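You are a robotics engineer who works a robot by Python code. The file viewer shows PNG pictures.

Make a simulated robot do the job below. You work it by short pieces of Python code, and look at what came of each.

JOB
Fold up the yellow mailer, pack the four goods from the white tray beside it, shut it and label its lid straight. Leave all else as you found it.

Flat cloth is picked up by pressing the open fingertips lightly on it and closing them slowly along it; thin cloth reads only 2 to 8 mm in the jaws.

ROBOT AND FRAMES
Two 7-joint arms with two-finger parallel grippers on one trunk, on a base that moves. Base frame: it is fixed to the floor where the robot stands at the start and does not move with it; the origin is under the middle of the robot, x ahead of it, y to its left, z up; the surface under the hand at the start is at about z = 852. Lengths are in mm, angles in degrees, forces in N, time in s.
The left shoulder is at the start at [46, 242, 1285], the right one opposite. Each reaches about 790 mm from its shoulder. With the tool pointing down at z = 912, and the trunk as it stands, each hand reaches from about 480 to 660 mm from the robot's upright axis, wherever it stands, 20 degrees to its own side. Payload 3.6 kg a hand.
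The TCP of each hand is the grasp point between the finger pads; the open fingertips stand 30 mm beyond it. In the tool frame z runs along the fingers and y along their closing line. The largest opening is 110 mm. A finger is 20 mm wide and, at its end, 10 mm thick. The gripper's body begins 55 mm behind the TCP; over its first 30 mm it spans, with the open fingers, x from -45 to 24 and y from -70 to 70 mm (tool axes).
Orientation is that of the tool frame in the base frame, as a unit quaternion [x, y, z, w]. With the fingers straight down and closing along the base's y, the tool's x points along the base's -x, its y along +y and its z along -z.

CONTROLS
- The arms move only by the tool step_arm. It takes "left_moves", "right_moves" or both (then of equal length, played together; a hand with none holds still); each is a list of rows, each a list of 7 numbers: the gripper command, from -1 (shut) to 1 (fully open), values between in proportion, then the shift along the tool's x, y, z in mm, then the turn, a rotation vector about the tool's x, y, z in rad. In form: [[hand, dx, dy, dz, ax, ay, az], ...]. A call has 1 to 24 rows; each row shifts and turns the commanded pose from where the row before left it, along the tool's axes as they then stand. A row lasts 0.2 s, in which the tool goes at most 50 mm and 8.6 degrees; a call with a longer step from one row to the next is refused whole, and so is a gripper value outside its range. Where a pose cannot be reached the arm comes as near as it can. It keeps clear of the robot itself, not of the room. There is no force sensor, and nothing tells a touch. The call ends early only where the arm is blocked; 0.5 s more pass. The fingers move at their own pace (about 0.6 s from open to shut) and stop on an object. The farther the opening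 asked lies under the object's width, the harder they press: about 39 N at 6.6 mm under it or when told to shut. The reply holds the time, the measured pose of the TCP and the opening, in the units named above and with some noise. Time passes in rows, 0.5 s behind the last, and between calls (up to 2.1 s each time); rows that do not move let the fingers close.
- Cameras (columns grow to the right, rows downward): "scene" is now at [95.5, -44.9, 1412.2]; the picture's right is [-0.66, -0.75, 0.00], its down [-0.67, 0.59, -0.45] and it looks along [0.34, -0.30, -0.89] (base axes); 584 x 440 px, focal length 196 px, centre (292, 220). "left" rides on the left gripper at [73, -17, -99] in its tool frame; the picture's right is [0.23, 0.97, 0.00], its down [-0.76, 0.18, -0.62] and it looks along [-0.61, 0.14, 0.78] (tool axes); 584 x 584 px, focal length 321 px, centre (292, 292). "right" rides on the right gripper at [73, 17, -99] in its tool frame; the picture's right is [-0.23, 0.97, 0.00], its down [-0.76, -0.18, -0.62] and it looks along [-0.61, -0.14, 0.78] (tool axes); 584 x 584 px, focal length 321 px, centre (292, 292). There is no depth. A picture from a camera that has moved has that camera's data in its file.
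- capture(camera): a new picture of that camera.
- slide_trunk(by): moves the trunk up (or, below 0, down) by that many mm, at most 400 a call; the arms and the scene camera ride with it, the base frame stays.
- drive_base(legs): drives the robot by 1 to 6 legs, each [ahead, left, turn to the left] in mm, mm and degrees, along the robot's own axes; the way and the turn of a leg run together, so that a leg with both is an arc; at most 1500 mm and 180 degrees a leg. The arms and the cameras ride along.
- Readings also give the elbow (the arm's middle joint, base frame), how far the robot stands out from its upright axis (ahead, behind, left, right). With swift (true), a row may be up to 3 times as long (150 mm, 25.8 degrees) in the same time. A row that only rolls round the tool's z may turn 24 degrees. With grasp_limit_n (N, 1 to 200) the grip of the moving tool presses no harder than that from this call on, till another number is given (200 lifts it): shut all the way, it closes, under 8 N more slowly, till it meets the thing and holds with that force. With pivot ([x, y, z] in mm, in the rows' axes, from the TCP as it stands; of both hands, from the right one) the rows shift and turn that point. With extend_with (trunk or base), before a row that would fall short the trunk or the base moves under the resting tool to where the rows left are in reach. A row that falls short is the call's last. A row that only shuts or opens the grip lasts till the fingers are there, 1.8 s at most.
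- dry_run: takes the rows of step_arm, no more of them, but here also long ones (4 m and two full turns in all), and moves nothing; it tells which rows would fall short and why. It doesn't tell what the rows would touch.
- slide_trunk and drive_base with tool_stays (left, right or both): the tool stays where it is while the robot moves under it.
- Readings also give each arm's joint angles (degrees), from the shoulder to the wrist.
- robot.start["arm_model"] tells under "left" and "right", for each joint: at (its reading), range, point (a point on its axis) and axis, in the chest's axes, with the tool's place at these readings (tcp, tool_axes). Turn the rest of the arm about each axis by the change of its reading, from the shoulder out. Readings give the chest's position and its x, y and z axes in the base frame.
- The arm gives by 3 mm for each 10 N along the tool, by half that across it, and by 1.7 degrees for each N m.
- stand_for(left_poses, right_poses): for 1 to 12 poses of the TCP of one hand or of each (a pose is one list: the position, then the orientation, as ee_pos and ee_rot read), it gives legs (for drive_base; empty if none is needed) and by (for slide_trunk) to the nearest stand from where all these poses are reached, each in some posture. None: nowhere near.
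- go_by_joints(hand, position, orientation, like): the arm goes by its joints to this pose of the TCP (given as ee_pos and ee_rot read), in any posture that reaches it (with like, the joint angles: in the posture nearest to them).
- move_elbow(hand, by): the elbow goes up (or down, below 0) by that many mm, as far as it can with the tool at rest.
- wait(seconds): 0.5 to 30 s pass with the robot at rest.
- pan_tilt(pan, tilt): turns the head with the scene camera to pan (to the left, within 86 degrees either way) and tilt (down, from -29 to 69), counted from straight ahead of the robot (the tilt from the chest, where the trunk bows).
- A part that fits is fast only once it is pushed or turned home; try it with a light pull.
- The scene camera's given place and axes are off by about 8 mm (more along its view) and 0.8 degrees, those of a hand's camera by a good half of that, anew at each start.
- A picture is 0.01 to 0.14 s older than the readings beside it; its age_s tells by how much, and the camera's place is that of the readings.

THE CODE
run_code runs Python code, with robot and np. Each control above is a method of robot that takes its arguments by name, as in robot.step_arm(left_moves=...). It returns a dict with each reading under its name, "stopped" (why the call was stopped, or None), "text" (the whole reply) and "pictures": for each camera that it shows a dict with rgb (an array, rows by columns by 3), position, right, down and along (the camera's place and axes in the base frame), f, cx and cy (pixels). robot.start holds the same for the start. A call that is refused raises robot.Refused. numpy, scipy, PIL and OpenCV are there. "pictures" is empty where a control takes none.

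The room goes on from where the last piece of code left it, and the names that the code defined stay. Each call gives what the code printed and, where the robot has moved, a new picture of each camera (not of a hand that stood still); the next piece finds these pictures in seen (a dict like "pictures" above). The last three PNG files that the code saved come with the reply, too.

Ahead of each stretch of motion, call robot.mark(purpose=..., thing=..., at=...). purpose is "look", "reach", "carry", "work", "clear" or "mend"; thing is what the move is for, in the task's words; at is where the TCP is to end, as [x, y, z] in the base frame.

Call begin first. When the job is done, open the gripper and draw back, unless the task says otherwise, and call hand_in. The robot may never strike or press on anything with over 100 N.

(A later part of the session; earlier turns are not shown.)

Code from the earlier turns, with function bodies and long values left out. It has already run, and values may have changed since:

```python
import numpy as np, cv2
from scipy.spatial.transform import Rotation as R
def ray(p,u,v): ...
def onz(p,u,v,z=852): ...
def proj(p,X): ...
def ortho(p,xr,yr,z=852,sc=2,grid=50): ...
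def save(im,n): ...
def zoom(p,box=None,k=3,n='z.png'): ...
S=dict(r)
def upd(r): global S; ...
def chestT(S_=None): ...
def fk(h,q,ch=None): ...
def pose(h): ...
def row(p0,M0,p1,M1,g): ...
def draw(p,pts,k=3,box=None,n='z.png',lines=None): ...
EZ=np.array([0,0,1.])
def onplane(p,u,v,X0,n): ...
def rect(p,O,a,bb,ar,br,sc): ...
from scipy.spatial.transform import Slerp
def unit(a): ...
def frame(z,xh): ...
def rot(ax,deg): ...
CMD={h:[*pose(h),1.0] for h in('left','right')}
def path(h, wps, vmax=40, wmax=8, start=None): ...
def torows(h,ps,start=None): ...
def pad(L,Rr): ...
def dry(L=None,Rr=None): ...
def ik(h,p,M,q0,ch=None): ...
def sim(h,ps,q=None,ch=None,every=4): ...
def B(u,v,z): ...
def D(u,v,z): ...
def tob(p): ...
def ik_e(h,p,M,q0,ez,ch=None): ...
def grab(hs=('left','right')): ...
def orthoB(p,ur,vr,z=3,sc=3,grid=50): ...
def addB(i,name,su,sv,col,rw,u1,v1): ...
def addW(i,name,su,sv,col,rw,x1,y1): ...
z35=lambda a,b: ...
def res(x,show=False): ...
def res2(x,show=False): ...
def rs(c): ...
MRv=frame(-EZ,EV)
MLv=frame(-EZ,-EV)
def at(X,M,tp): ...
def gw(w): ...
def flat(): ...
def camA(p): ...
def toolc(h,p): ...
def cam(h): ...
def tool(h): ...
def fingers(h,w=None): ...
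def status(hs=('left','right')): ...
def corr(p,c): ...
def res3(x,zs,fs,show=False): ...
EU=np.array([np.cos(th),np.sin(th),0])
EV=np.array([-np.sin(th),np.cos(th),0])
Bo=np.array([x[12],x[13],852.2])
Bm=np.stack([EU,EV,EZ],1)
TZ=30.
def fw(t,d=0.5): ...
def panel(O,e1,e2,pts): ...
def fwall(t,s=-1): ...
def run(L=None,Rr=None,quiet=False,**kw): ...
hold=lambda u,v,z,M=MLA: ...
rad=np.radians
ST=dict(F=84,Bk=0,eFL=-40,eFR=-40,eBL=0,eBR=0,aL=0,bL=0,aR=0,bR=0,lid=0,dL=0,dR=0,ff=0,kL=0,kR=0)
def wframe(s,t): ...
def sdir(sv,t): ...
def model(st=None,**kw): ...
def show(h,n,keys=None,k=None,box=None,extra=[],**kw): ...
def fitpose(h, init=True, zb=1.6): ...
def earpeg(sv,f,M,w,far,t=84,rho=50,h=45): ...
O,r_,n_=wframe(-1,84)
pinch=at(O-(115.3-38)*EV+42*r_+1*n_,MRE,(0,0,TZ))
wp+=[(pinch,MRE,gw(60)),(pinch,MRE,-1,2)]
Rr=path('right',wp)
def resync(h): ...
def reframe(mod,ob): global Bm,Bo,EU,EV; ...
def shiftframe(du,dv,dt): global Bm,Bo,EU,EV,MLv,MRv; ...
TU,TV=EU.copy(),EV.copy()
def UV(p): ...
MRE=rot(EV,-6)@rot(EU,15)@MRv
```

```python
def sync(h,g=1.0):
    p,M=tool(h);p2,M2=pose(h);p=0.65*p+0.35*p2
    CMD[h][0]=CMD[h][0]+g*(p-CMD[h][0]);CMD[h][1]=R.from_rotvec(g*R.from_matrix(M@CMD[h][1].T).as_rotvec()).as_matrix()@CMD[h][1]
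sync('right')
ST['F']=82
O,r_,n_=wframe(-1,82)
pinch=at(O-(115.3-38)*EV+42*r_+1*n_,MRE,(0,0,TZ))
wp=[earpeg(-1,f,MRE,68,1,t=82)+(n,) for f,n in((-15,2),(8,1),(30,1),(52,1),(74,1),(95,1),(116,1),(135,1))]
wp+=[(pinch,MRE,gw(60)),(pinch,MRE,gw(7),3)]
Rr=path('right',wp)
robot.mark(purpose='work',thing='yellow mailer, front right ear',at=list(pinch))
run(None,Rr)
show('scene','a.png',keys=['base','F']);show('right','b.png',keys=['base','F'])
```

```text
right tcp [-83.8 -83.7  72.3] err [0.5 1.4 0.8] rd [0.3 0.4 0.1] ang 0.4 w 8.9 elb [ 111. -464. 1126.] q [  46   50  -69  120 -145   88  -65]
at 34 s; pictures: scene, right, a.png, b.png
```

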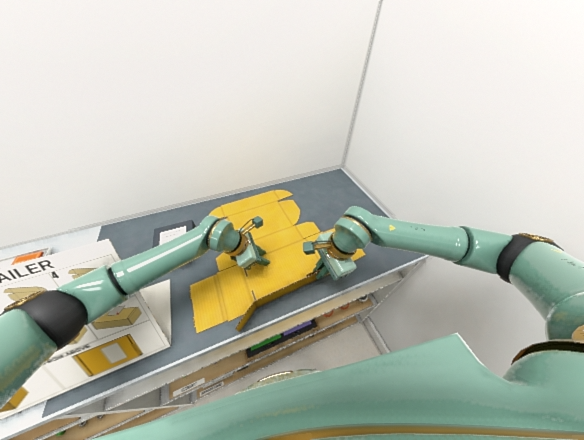

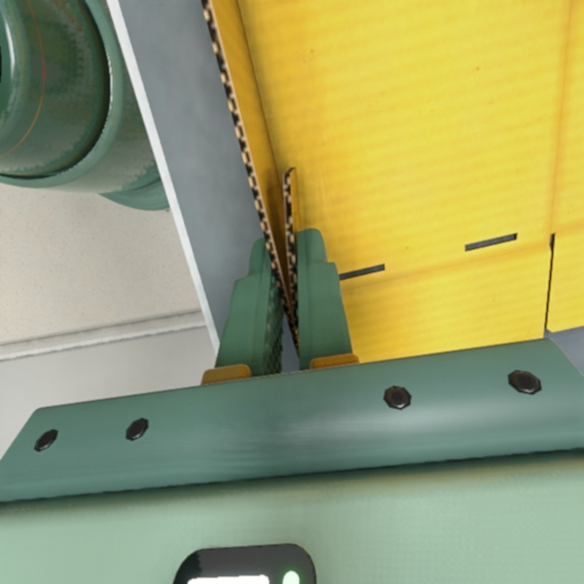

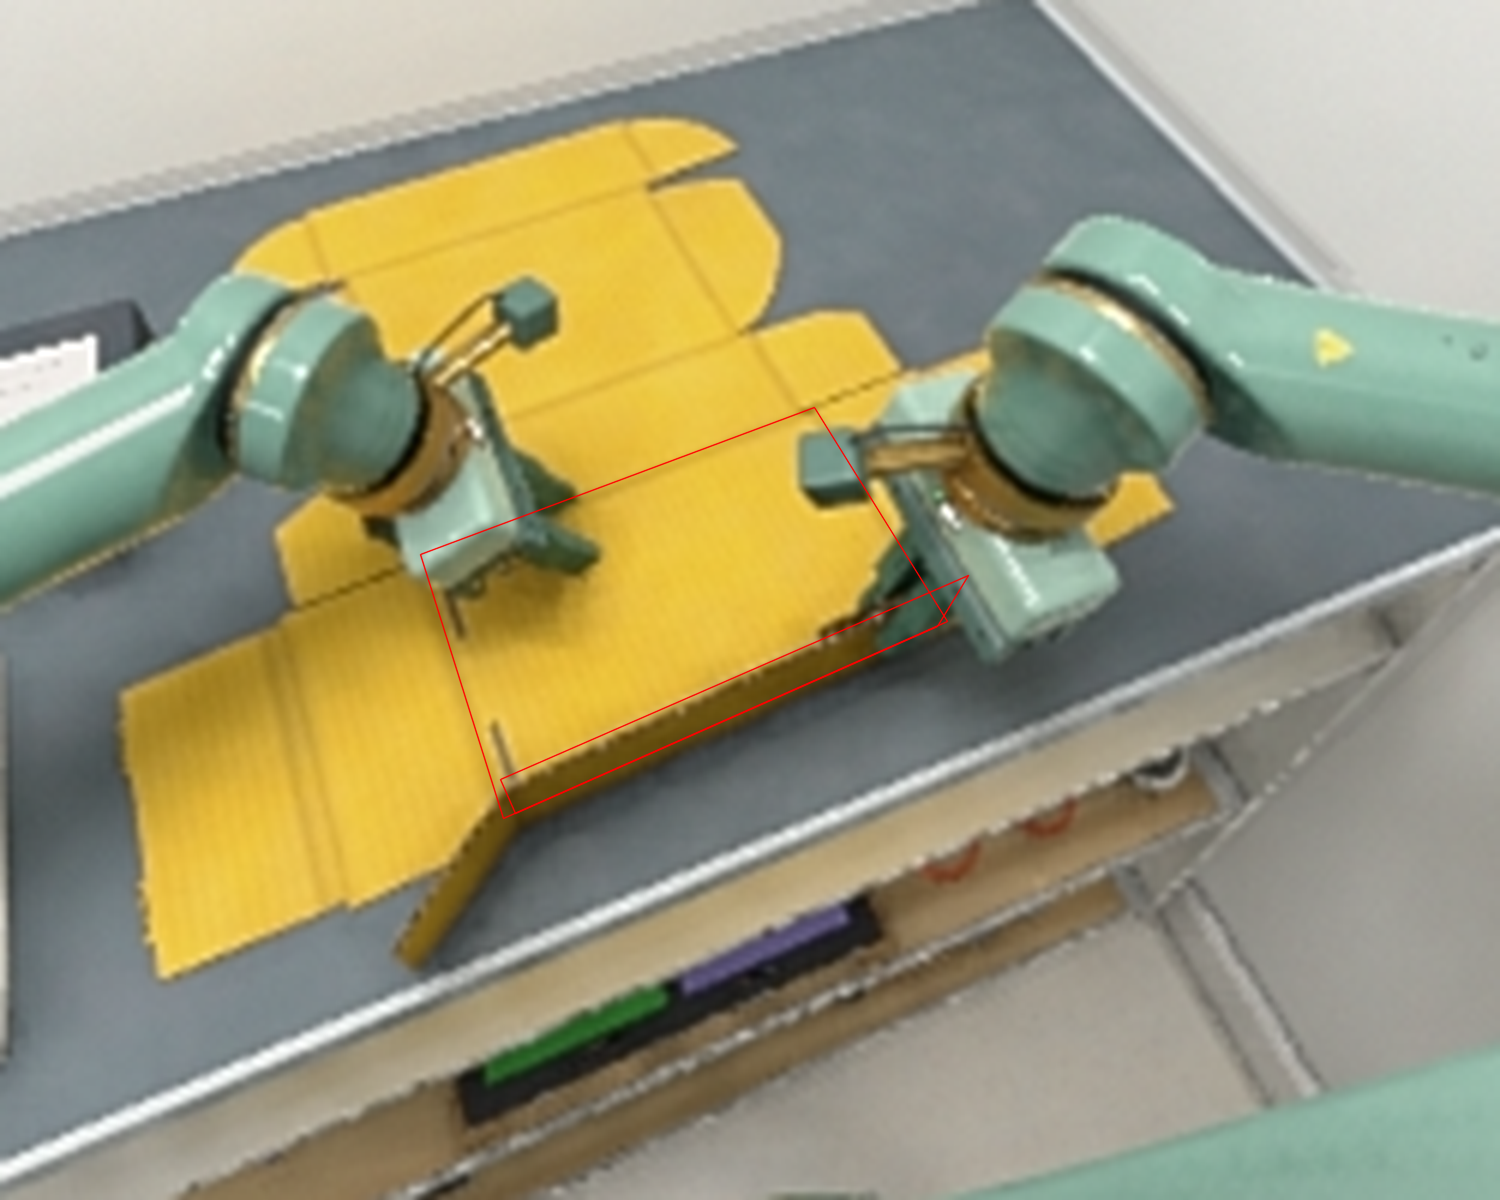

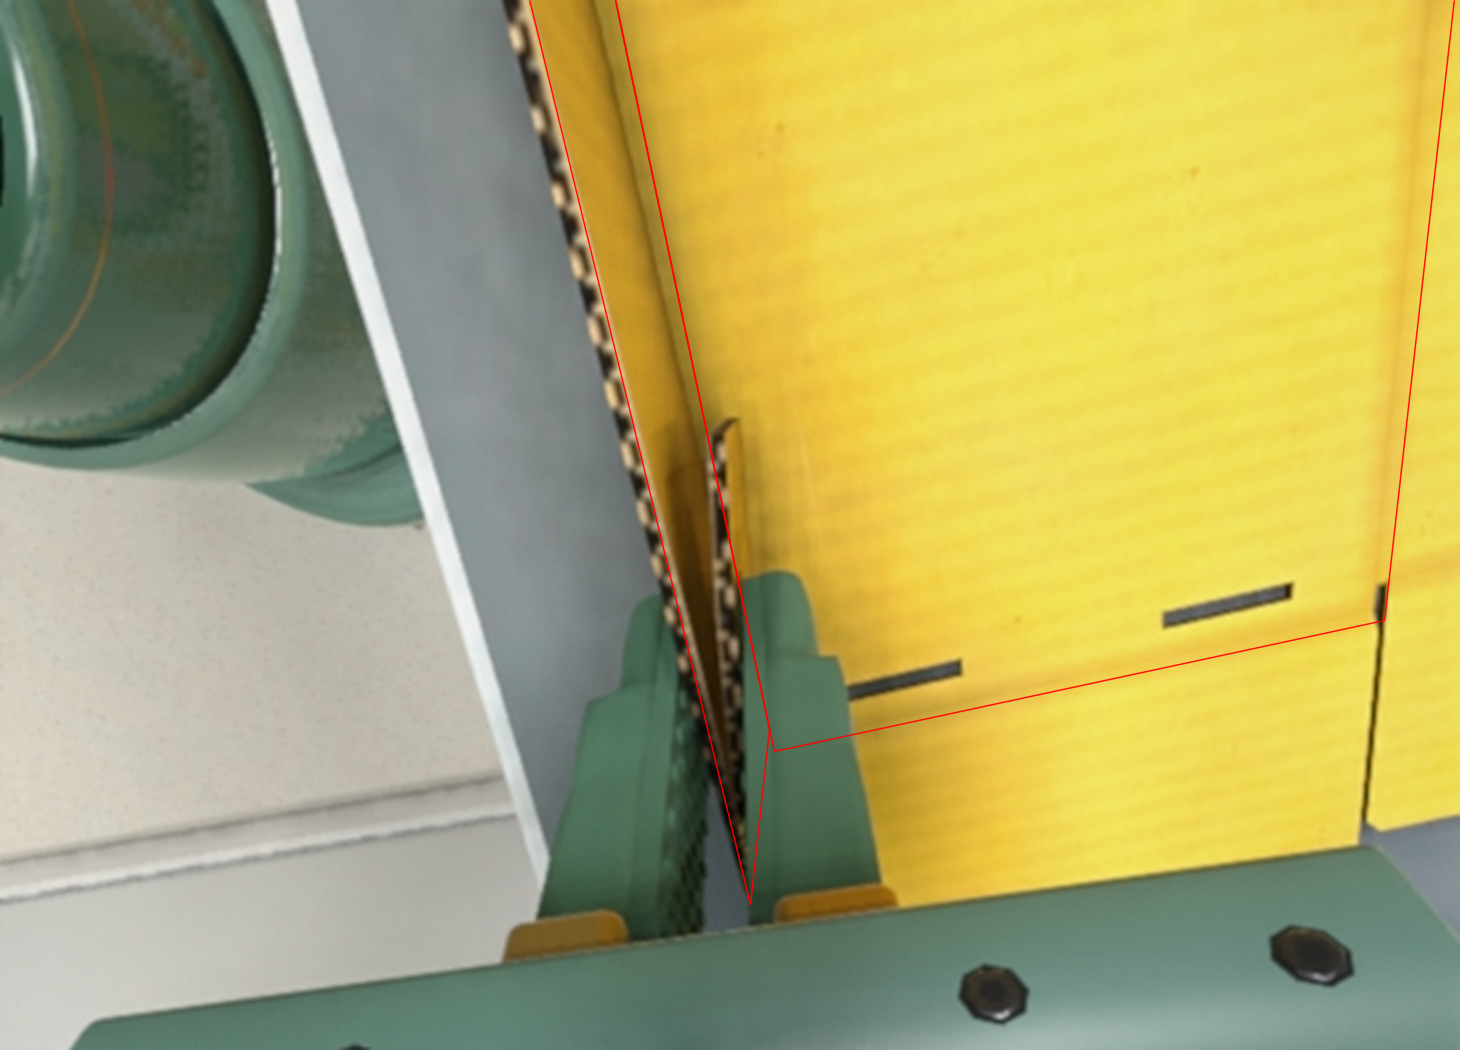

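```python
for nm,xh in(('cam near',-EU),('cam far',EU)):
    M0=frame(-EZ,xh);print(nm)
    wp=[(B(-80,-90,130),MRE,1),(B(110,-135,32),M0,1),(B(110,-75,45),M0,1),(B(0,-222,32),M0,1),(B(0,-170,85),rot(EU,60)@M0,1),(B(0,-130,105),rot(EU,50)@M0,1),(B(0,-116,55),M0,1)]
    q=S['right_joint angles'];st=CMD['right']
    for w in wp:
        ps=path('right',[w],start=st);q=sim('right',ps,q,every=99);st=ps[-1]
o=fitpose('right')
save(orthoB(cam('right'),(-100,120),(-200,0),z=1.6,sc=5,grid=10),'c.png')
```

```text
cam near
right 1 [  52.   52.  -66.  124. -141.   95.  -66.] e 0.0 elbow [ 113. -475. 1152.] wrist [ 303. -257. 1165.]
right 11 [  87.   14. -126.   55.  -90.   65. -172.] e 0.3 elbow [ 282. -332. 1230.] wrist [ 512. -253. 1074.]
right 1 [  89.    9. -126.   58.  -91.   66. -165.] e 0.0 elbow [ 293. -305. 1239.] wrist [ 512. -193. 1087.]
right 4 [  96.   38. -135.   87. -100.   54. -158.] e 0.0 elbow [ 215. -440. 1271.] wrist [ 402. -340. 1074.]
right 7 [  42.   60.  -58.   94.  -90.   63. -172.] e 100.2 elbow [  76. -499. 1177.] wrist [ 337. -424. 1078.]
right 1 [  44.   59.  -58.   95.  -96.   68. -172.] e 99.1 elbow [  80. -500. 1182.] wrist [ 343. -423. 1091.]
right 6 [  94.   30. -125.   95. -112.   64. -143.] e 0.0 elbow [ 243. -408. 1265.] wrist [ 402. -234. 1097.]
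cam far
right 1 [  52.   52.  -66.  124. -141.   95.  -66.] e 0.0 elbow [ 113. -475. 1152.] wrist [ 303. -257. 1165.]
right 11 [  58.   16.  -59.   55. -161.  102.  -12.] e 0.0 elbow [ 236. -328. 1118.] wrist [ 512. -253. 1074.]
right 1 [  59.   11.  -61.   58. -163.  106.   -6.] e 0.0 elbow [ 247. -303. 1119.] wrist [ 512. -193. 1087.]
right 4 [  45.   41.  -55.   87. -158.  105.   -9.] e 0.0 elbow [ 131. -436. 1107.] wrist [ 402. -340. 1074.]
right 7 [  37.   36.  -33.   66. -109.  109.  -41.] e 0.0 elbow [ 119. -419. 1080.] wrist [ 402. -452. 1032.]
right 1 [  36.   37.  -33.   83. -117.  103.  -23.] e 0.0 elbow [ 114. -420. 1078.] wrist [ 402. -393. 1079.]
right 6 [  51.   33.  -64.   95. -162.  112.    5.] e 0.0 elbow [ 169. -405. 1105.] wrist [ 402. -234. 1097.]
right [(1, -1, np.float64(-3.2), np.float64(2.8))]
at 34 s; pictures: c.png
```

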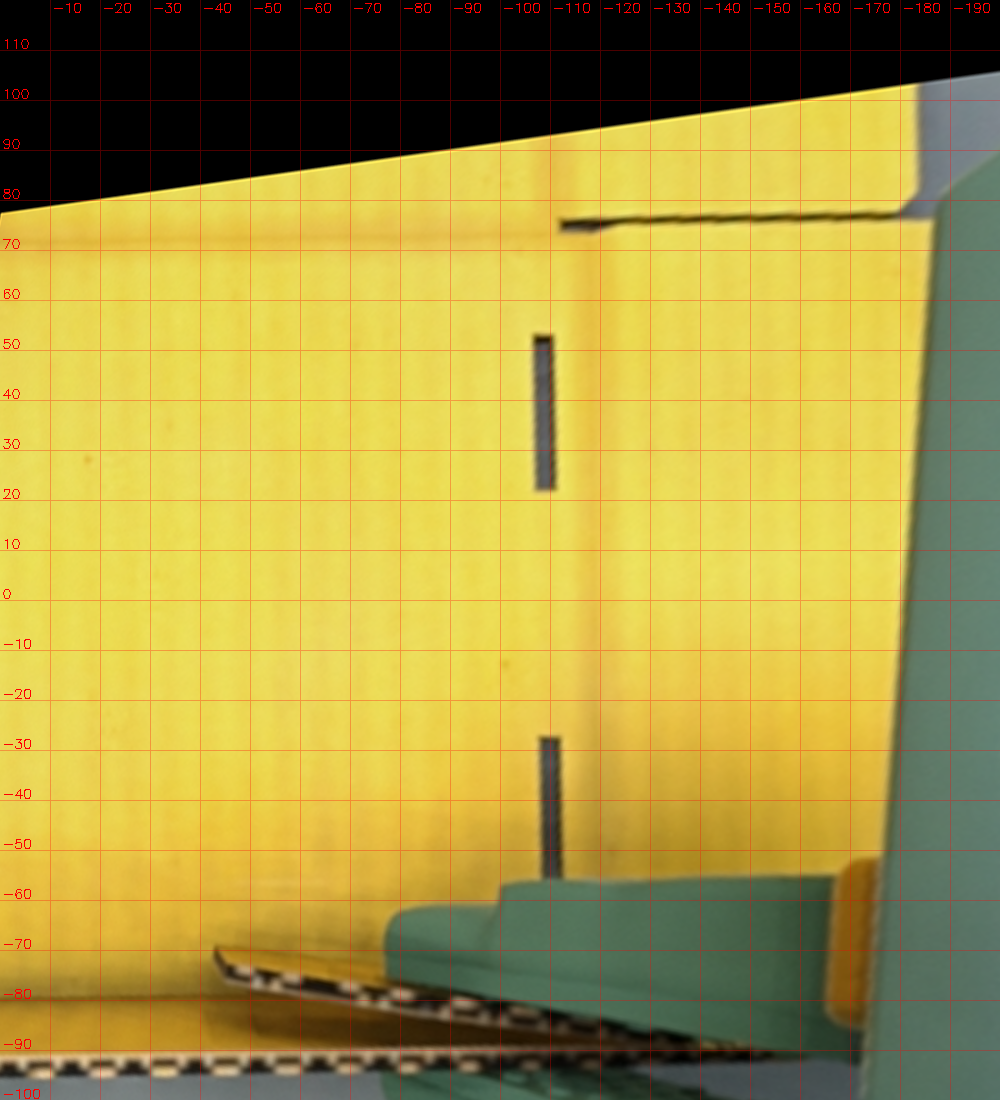

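```python
reframe([(40.4,-111.5),(-24.9,-111.5),(76.4,0),(98,-186.9)],[(37.3,-108.7),(-27.4,-109.8),(71.9,3.4),(96.2,-183.4)])
def Mside(sv,tilt,lean=0): return rot(EU,-sv*tilt)@rot(EV,-lean)@frame(-EZ,EU)
def outer(sv,X,M,w=110,s=0): return at(X,M,(0,-sv*w/2,TZ-s))
M3=Mside(-1,3)
robot.mark(purpose='clear',thing='yellow mailer, front right ear',at=list(pinch+[0,0,45]))
run(None,path('right',[(None,None,1,2),(CMD['right'][0]+D(0,-8,48),None,1,2)]),quiet=True)
show('right','a.png',keys=['base','F','eFR'],eFR=80)
tgt=outer(-1,B(107,-193,8),M3)
robot.mark(purpose='reach',thing='yellow mailer, back right ear',at=list(tgt))
Mm=R.from_matrix(CMD['right'][1]);Mh=Slerp([0,1],R.concatenate([Mm,R.from_matrix(M3)]))(0.55).as_matrix()
Rr=path('right',[(B(30,-130,120),Mh,1),(outer(-1,B(107,-194,25),M3),M3,1),(tgt,M3,1,1)])
if dry(None,Rr): run(None,Rr)
show('scene','b.png',eFR=80,eFL=-37)
save(orthoB(cam('right'),(-20,200),(-260,-20),z=2,sc=5,grid=10),'c.png')
```

```text
shift [-4.5  2.1] turn 0.85 res [[0.3, -0.1], [-0.3, 0.1], [0.0, -0.1], [0.1, 0.1]]
dry 14 every row is in reach
right tcp [ 106.9 -139.    42.4] err [-0.1  0.6  1.6] rd [-0.3 -0.1  1.5] ang 0.2 w 109.9 elb [ 244. -351. 1138.] q [  64   21  -72   59 -144   96   -6]
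at 39 s; pictures: scene, right, a.png, b.png, c.png
```

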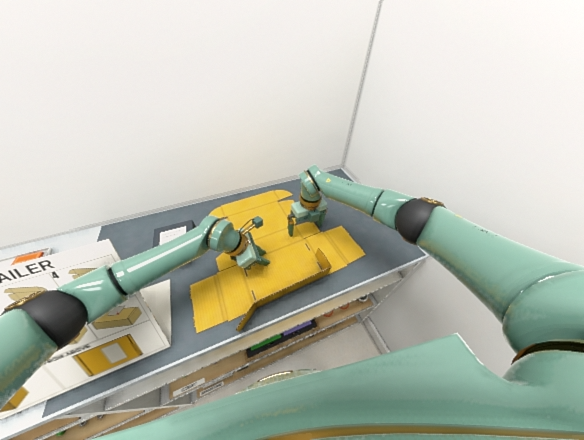

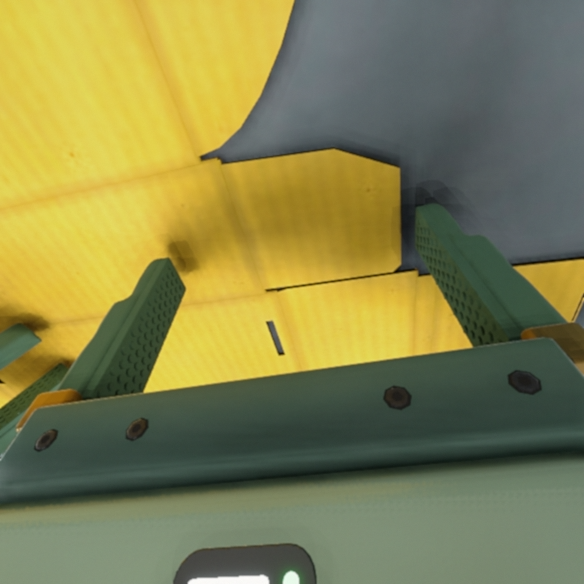

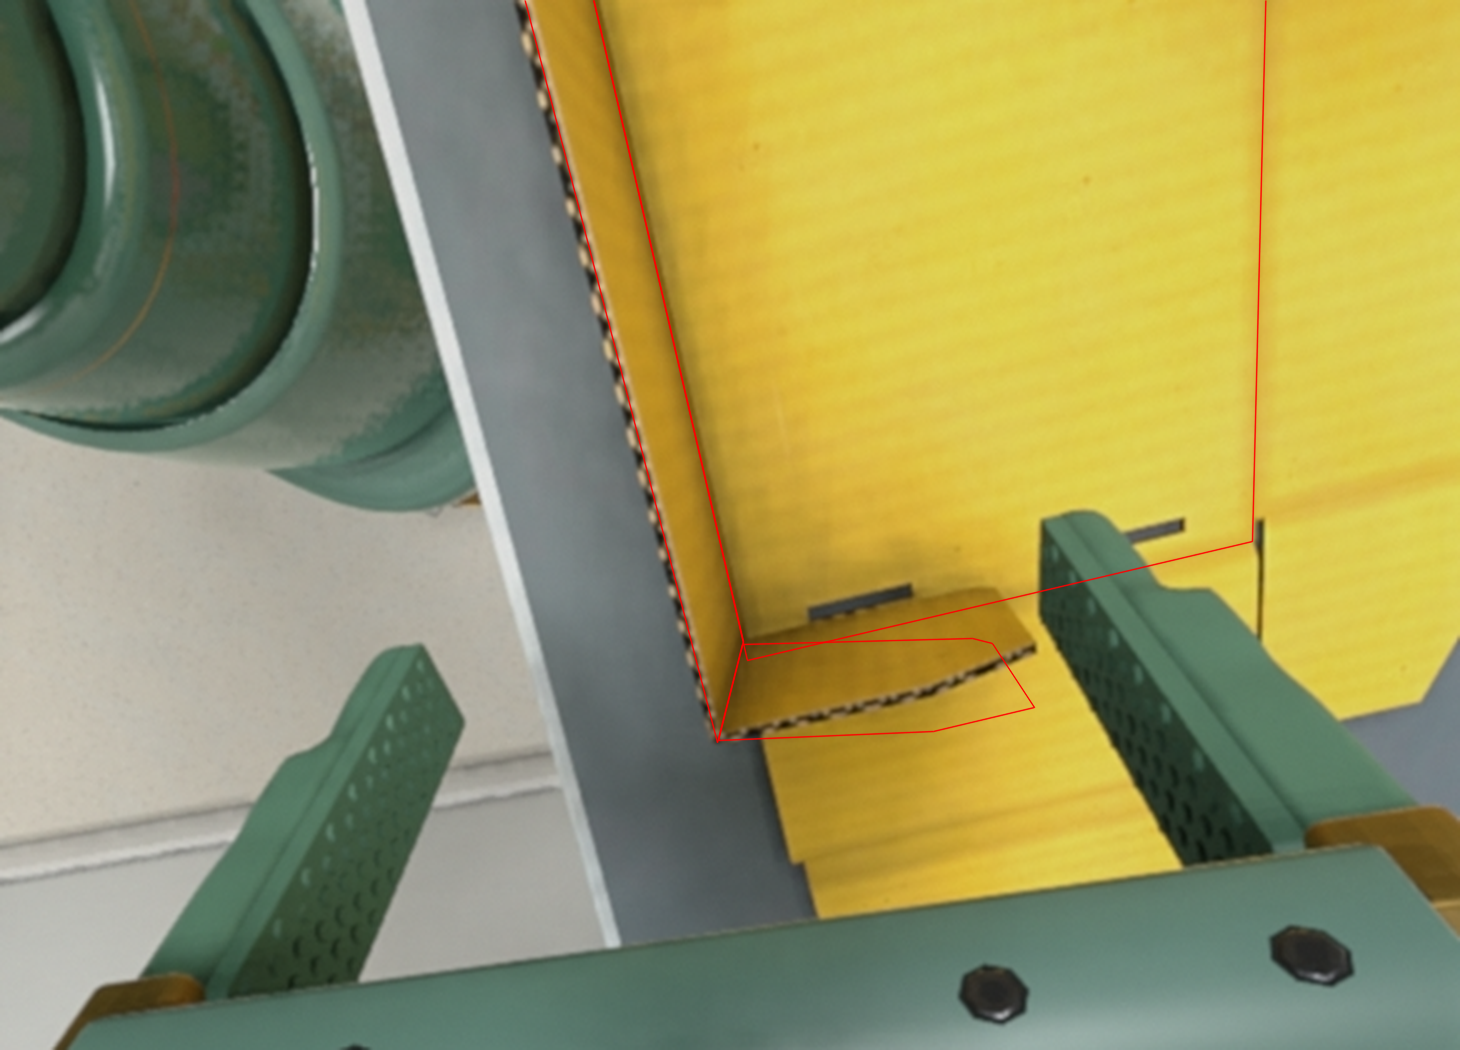

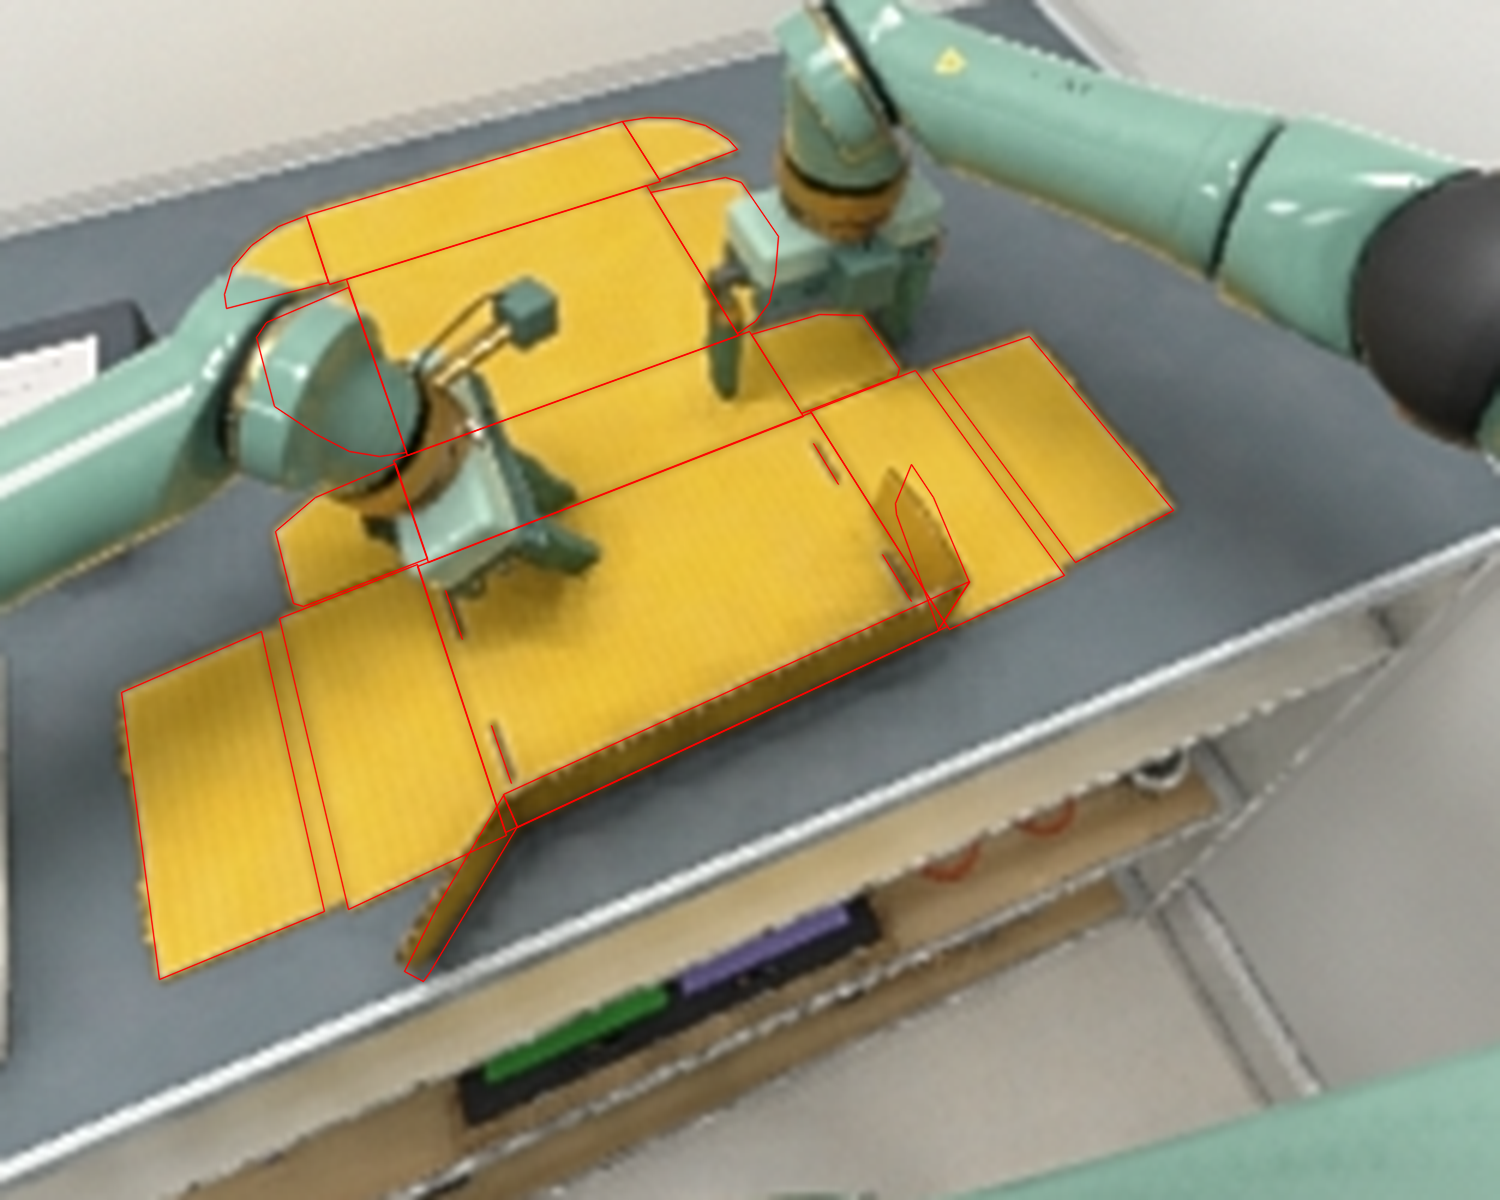

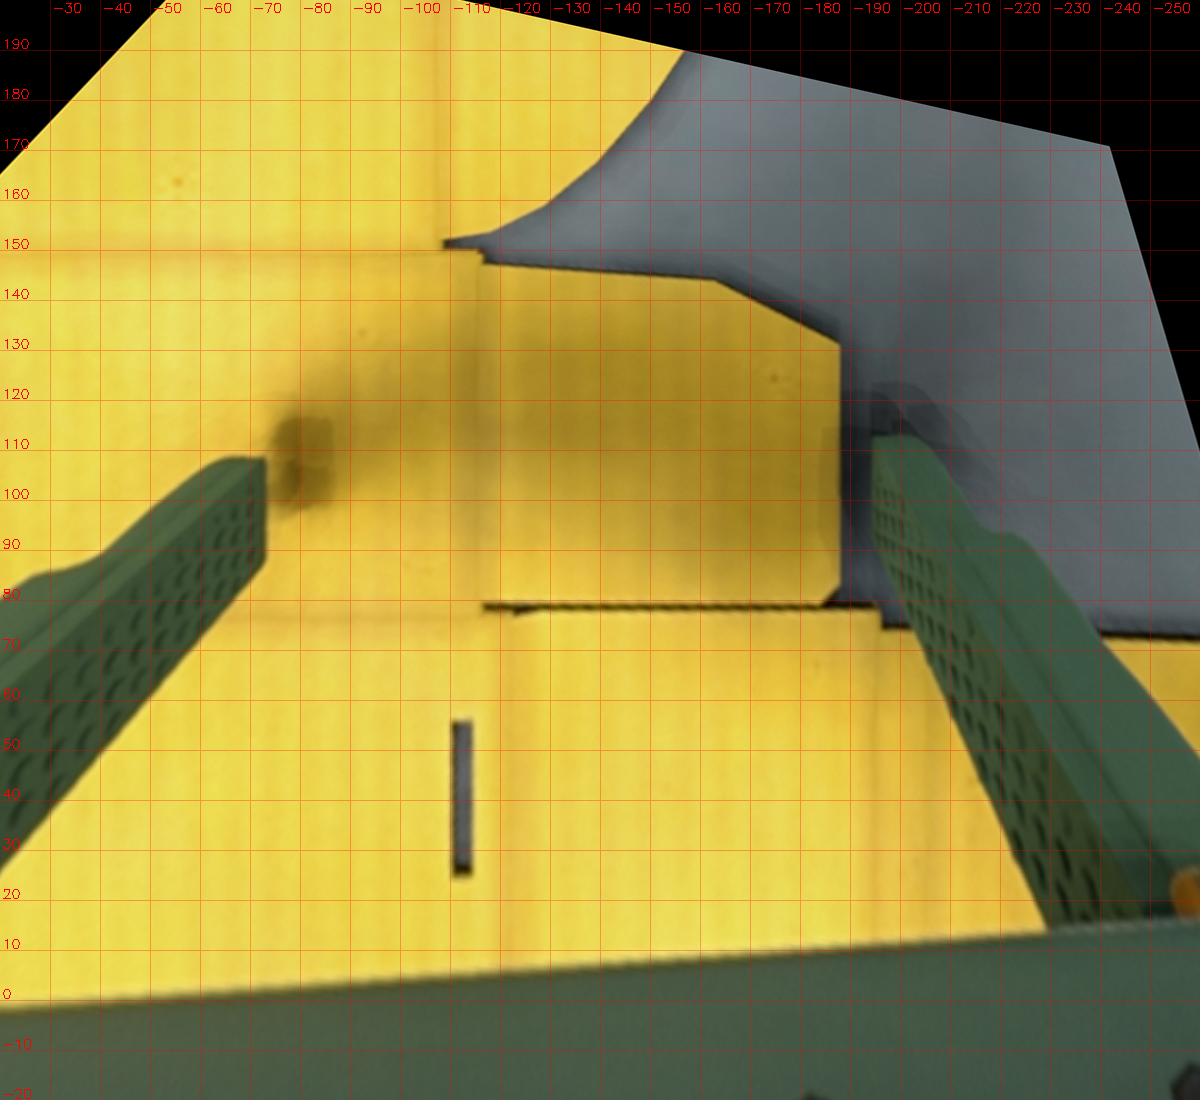

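```python
sync('right',0.8);ST.update(eFR=91,eFL=-35)
def lift(sv,u,v0,Lf,f,tilt,d=1.5,rho=None,w=110,lean=0,z0=0.):
    M=Mside(sv,tilt,lean);rho=(Lf-d) if rho is None else rho
    e=sdir(sv,f);n=sdir(sv,f-90)
    return (outer(sv,B(u,sv*v0,z0+1.2)+rho*e+1.2*n,M,w),M,gw(w))
robot.mark(purpose='work',thing='yellow mailer, back right ear',at=list(lift(-1,107,116.2,71.8,90,15)[0]))
wp=[(outer(-1,B(107,-191.5,-1),M3),M3,1,2),(outer(-1,B(107,-186.3,-1),M3),M3,1,2)]
run(None,path('right',wp))
wp=[lift(-1,107,116.2,71.8,f,3,d=d) for f,d in((2,1.8),(6,1.8),(12,1.8),(20,1.8),(29,1.8))]
run(None,path('right',wp))
show('right','a.png',keys=['B','eBR'],eBR=29)
```

```text
right tcp [ 108.5 -133.4   33.3] err [ 1.5 -0.5  1.5] rd [ 0.2 -1.   1.1] ang 0.6 w 109.9 elb [ 244. -344. 1136.] q [  63   20  -72   58 -144   95   -6]
right tcp [ 106.5 -125.1   67.8] err [-0.5 -0.5  0.9] rd [-0.6 -1.9  1.2] ang 0.3 w 109.9 elb [ 248. -359. 1154.] q [  66   22  -73   64 -144   99   -4]
at 43 s; pictures: scene, right, a.png
```

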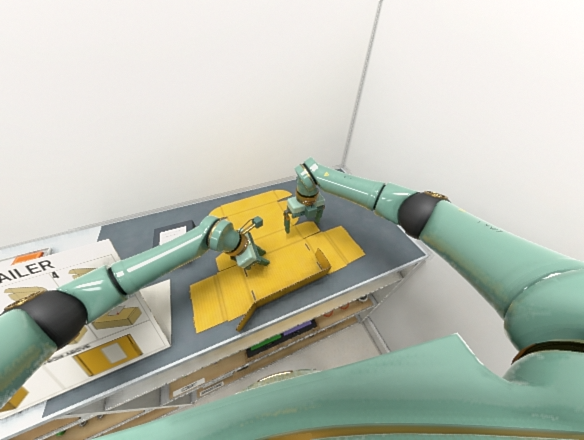

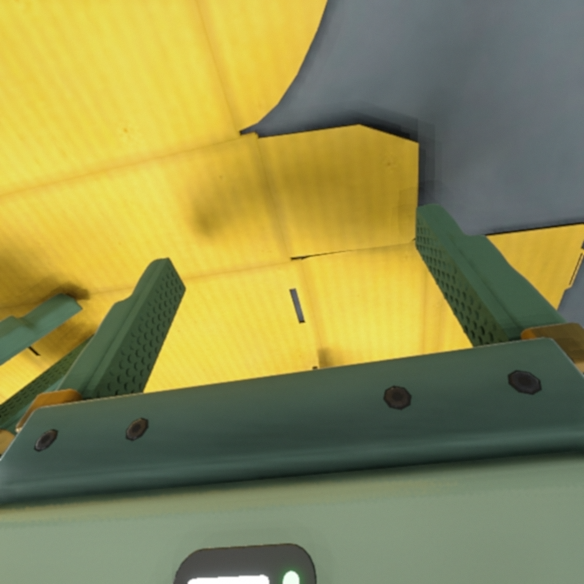

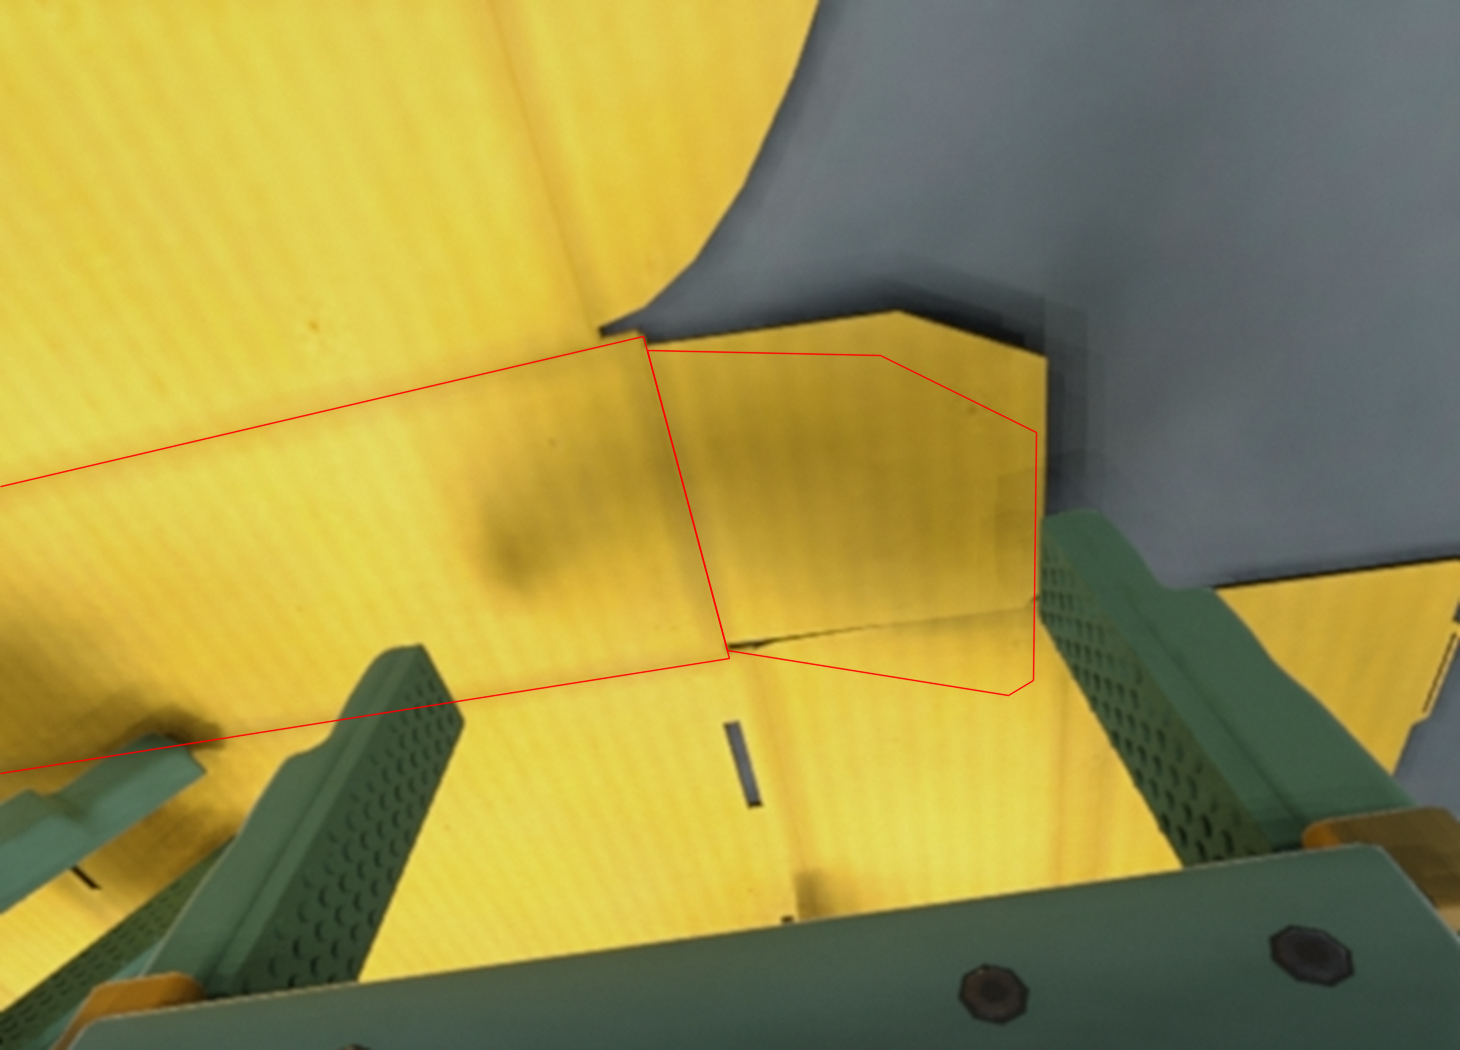

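```python
from scipy.optimize import minimize_scalar
def fit1(c,key,name,idx,uv,lo=-60,hi=190,**kw):
    f=lambda t:sum(np.sum((proj(c,model(**{**kw,key:t})[name][i])-np.array(w))**2) for i,w in zip(idx,uv))
    ts=np.arange(lo,hi,3.);t0=ts[np.argmin([f(t) for t in ts])];s_=minimize_scalar(f,bounds=(t0-3,t0+3),method='bounded');print(key,round(s_.x,1),'rms px',round(np.sqrt(s_.fun/len(idx)),1));return s_.x
cr=cam('right');f=fit1(cr,'eBR','eBR',[3,4],np.array([(1047,357),(900,311)])/2.5)
show('right','a.png',keys=['B','eBR','dR'],eBR=f)
```

```text
eBR 0.6 rms px 1.9
at 43 s; pictures: a.png
```

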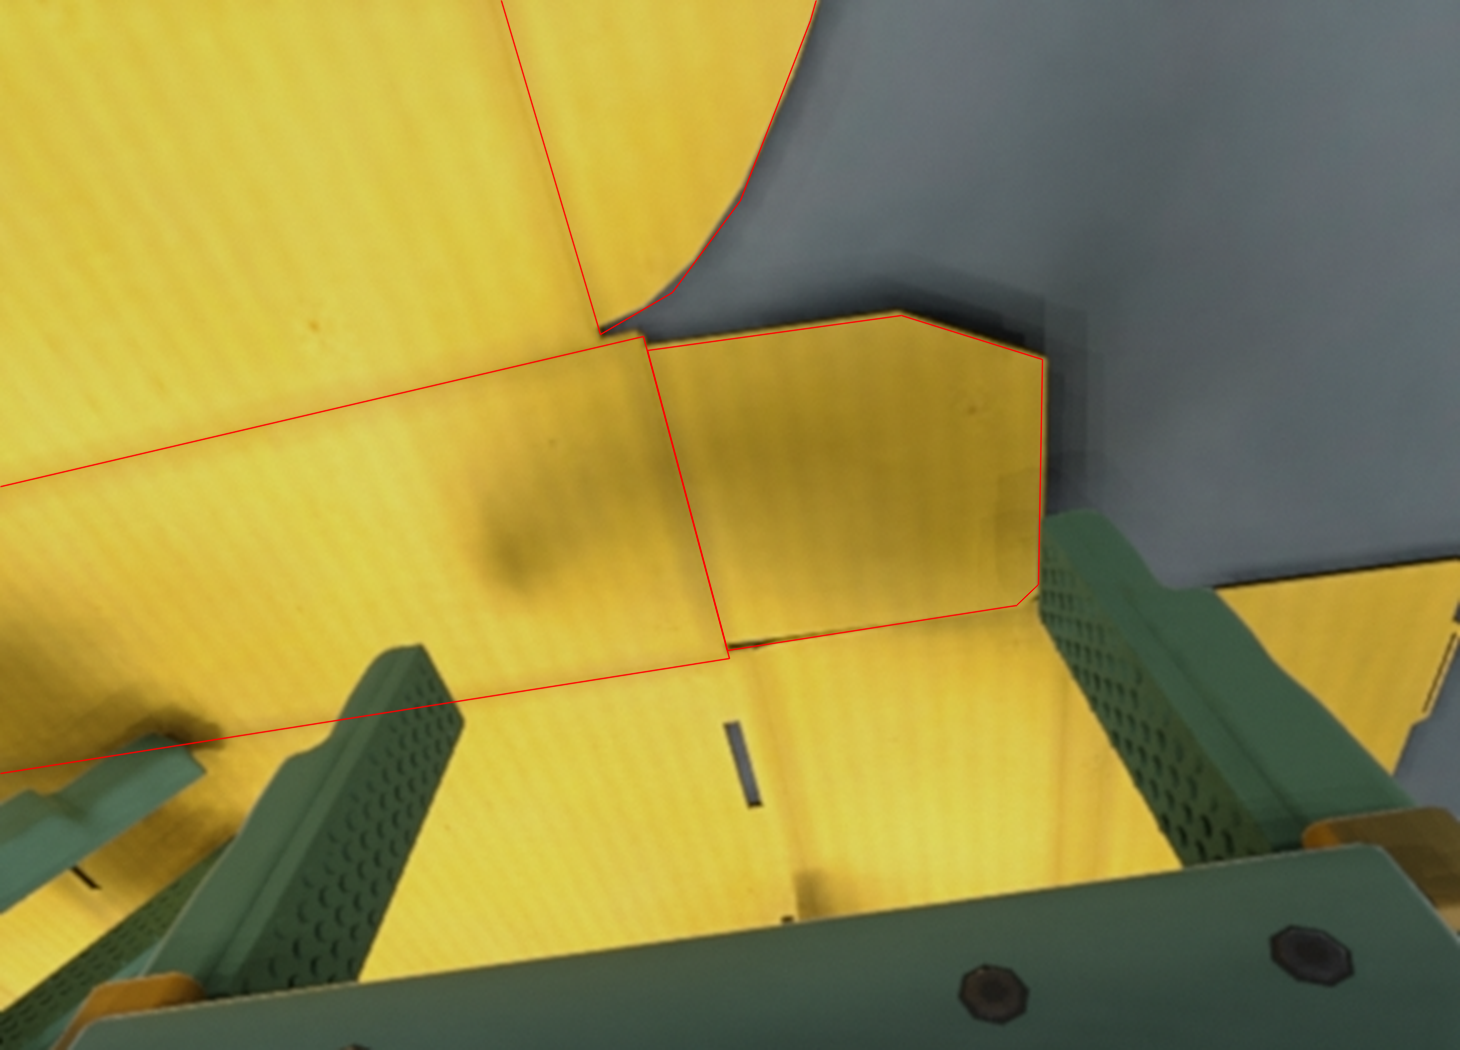

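```python
robot.mark(purpose='mend',thing='yellow mailer, back right ear',at=list(outer(-1,B(107,-183.5,-1.5),M3)))
wp=[(outer(-1,B(107,-193,8),M3),M3,1,2),(outer(-1,B(107,-192,-1.5),M3),M3,1,2),(outer(-1,B(107,-183.3,-1.5),M3),M3,1,2)]
run(None,path('right',wp))
show('right','a.png',keys=['B','eBR','dR'],extra=fingers('right'),k=6,box=(260,120,500,300))
```

```text
right tcp [ 108.  -133.3   32.2] err [ 1.  -3.3  0.8] rd [ 1.1 -2.6  1.7] ang 0.9 w 109.9 elb [ 247. -344. 1138.] q [  64   20  -73   58 -144   94   -5]
at 44 s; pictures: scene, right, a.png
```

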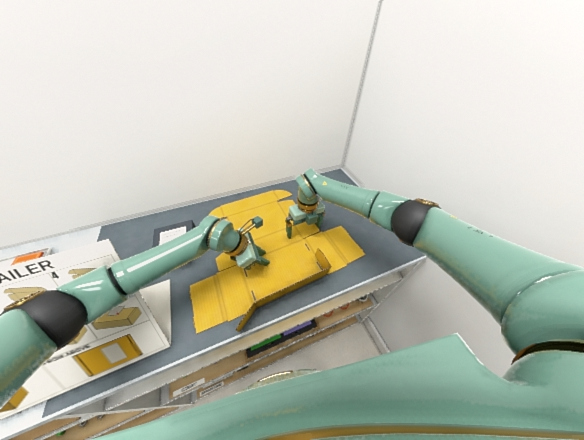

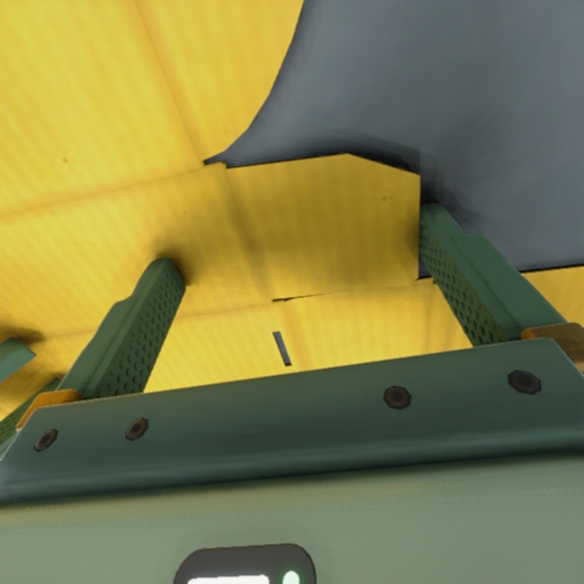

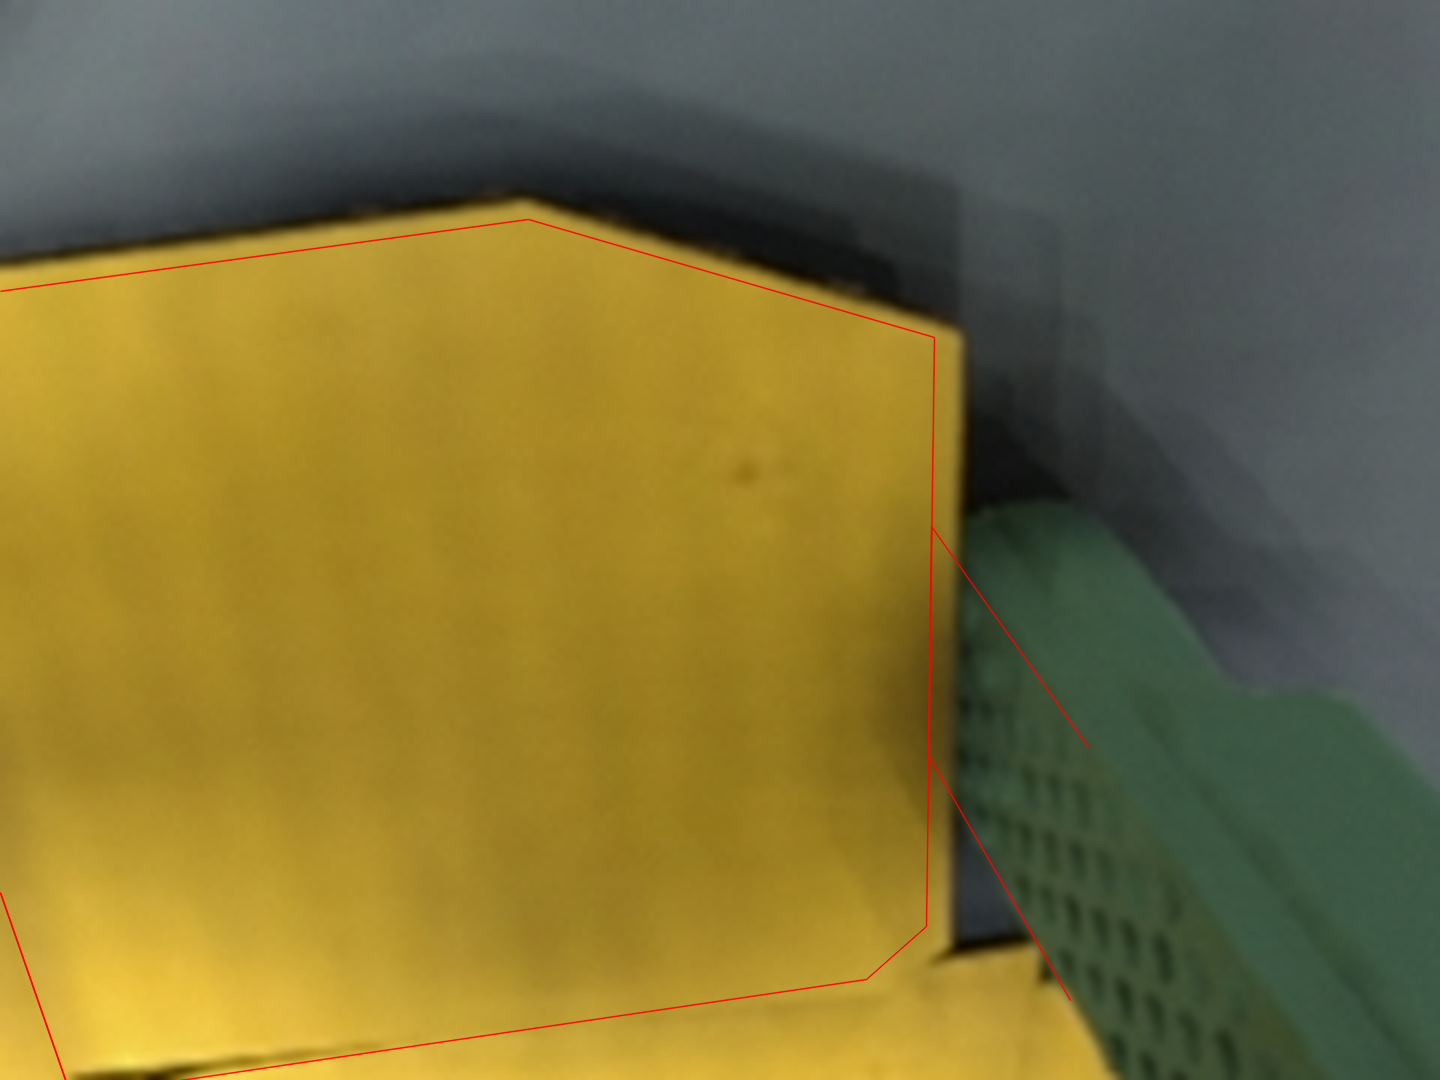

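```python
robot.mark(purpose='work',thing='yellow mailer, back right ear',at=list(lift(-1,107,116.2,71.8,90,15)[0]))
wp=[lift(-1,107,116.2,71.8,f,3,d=d) for f,d in((2,4.7),(6,4.7),(12,4.5),(20,4.2),(29,4))]
run(None,path('right',wp))
show('right','a.png',keys=['B','eBR'],eBR=29)
```

```text
right tcp [ 106.6 -122.9   66.2] err [-0.4 -0.2  0.4] rd [-0.6 -0.6  0.1] ang 0.4 w 109.9 elb [ 248. -354. 1154.] q [  67   22  -74   64 -143   98   -3]
at 46 s; pictures: scene, right, a.png
```

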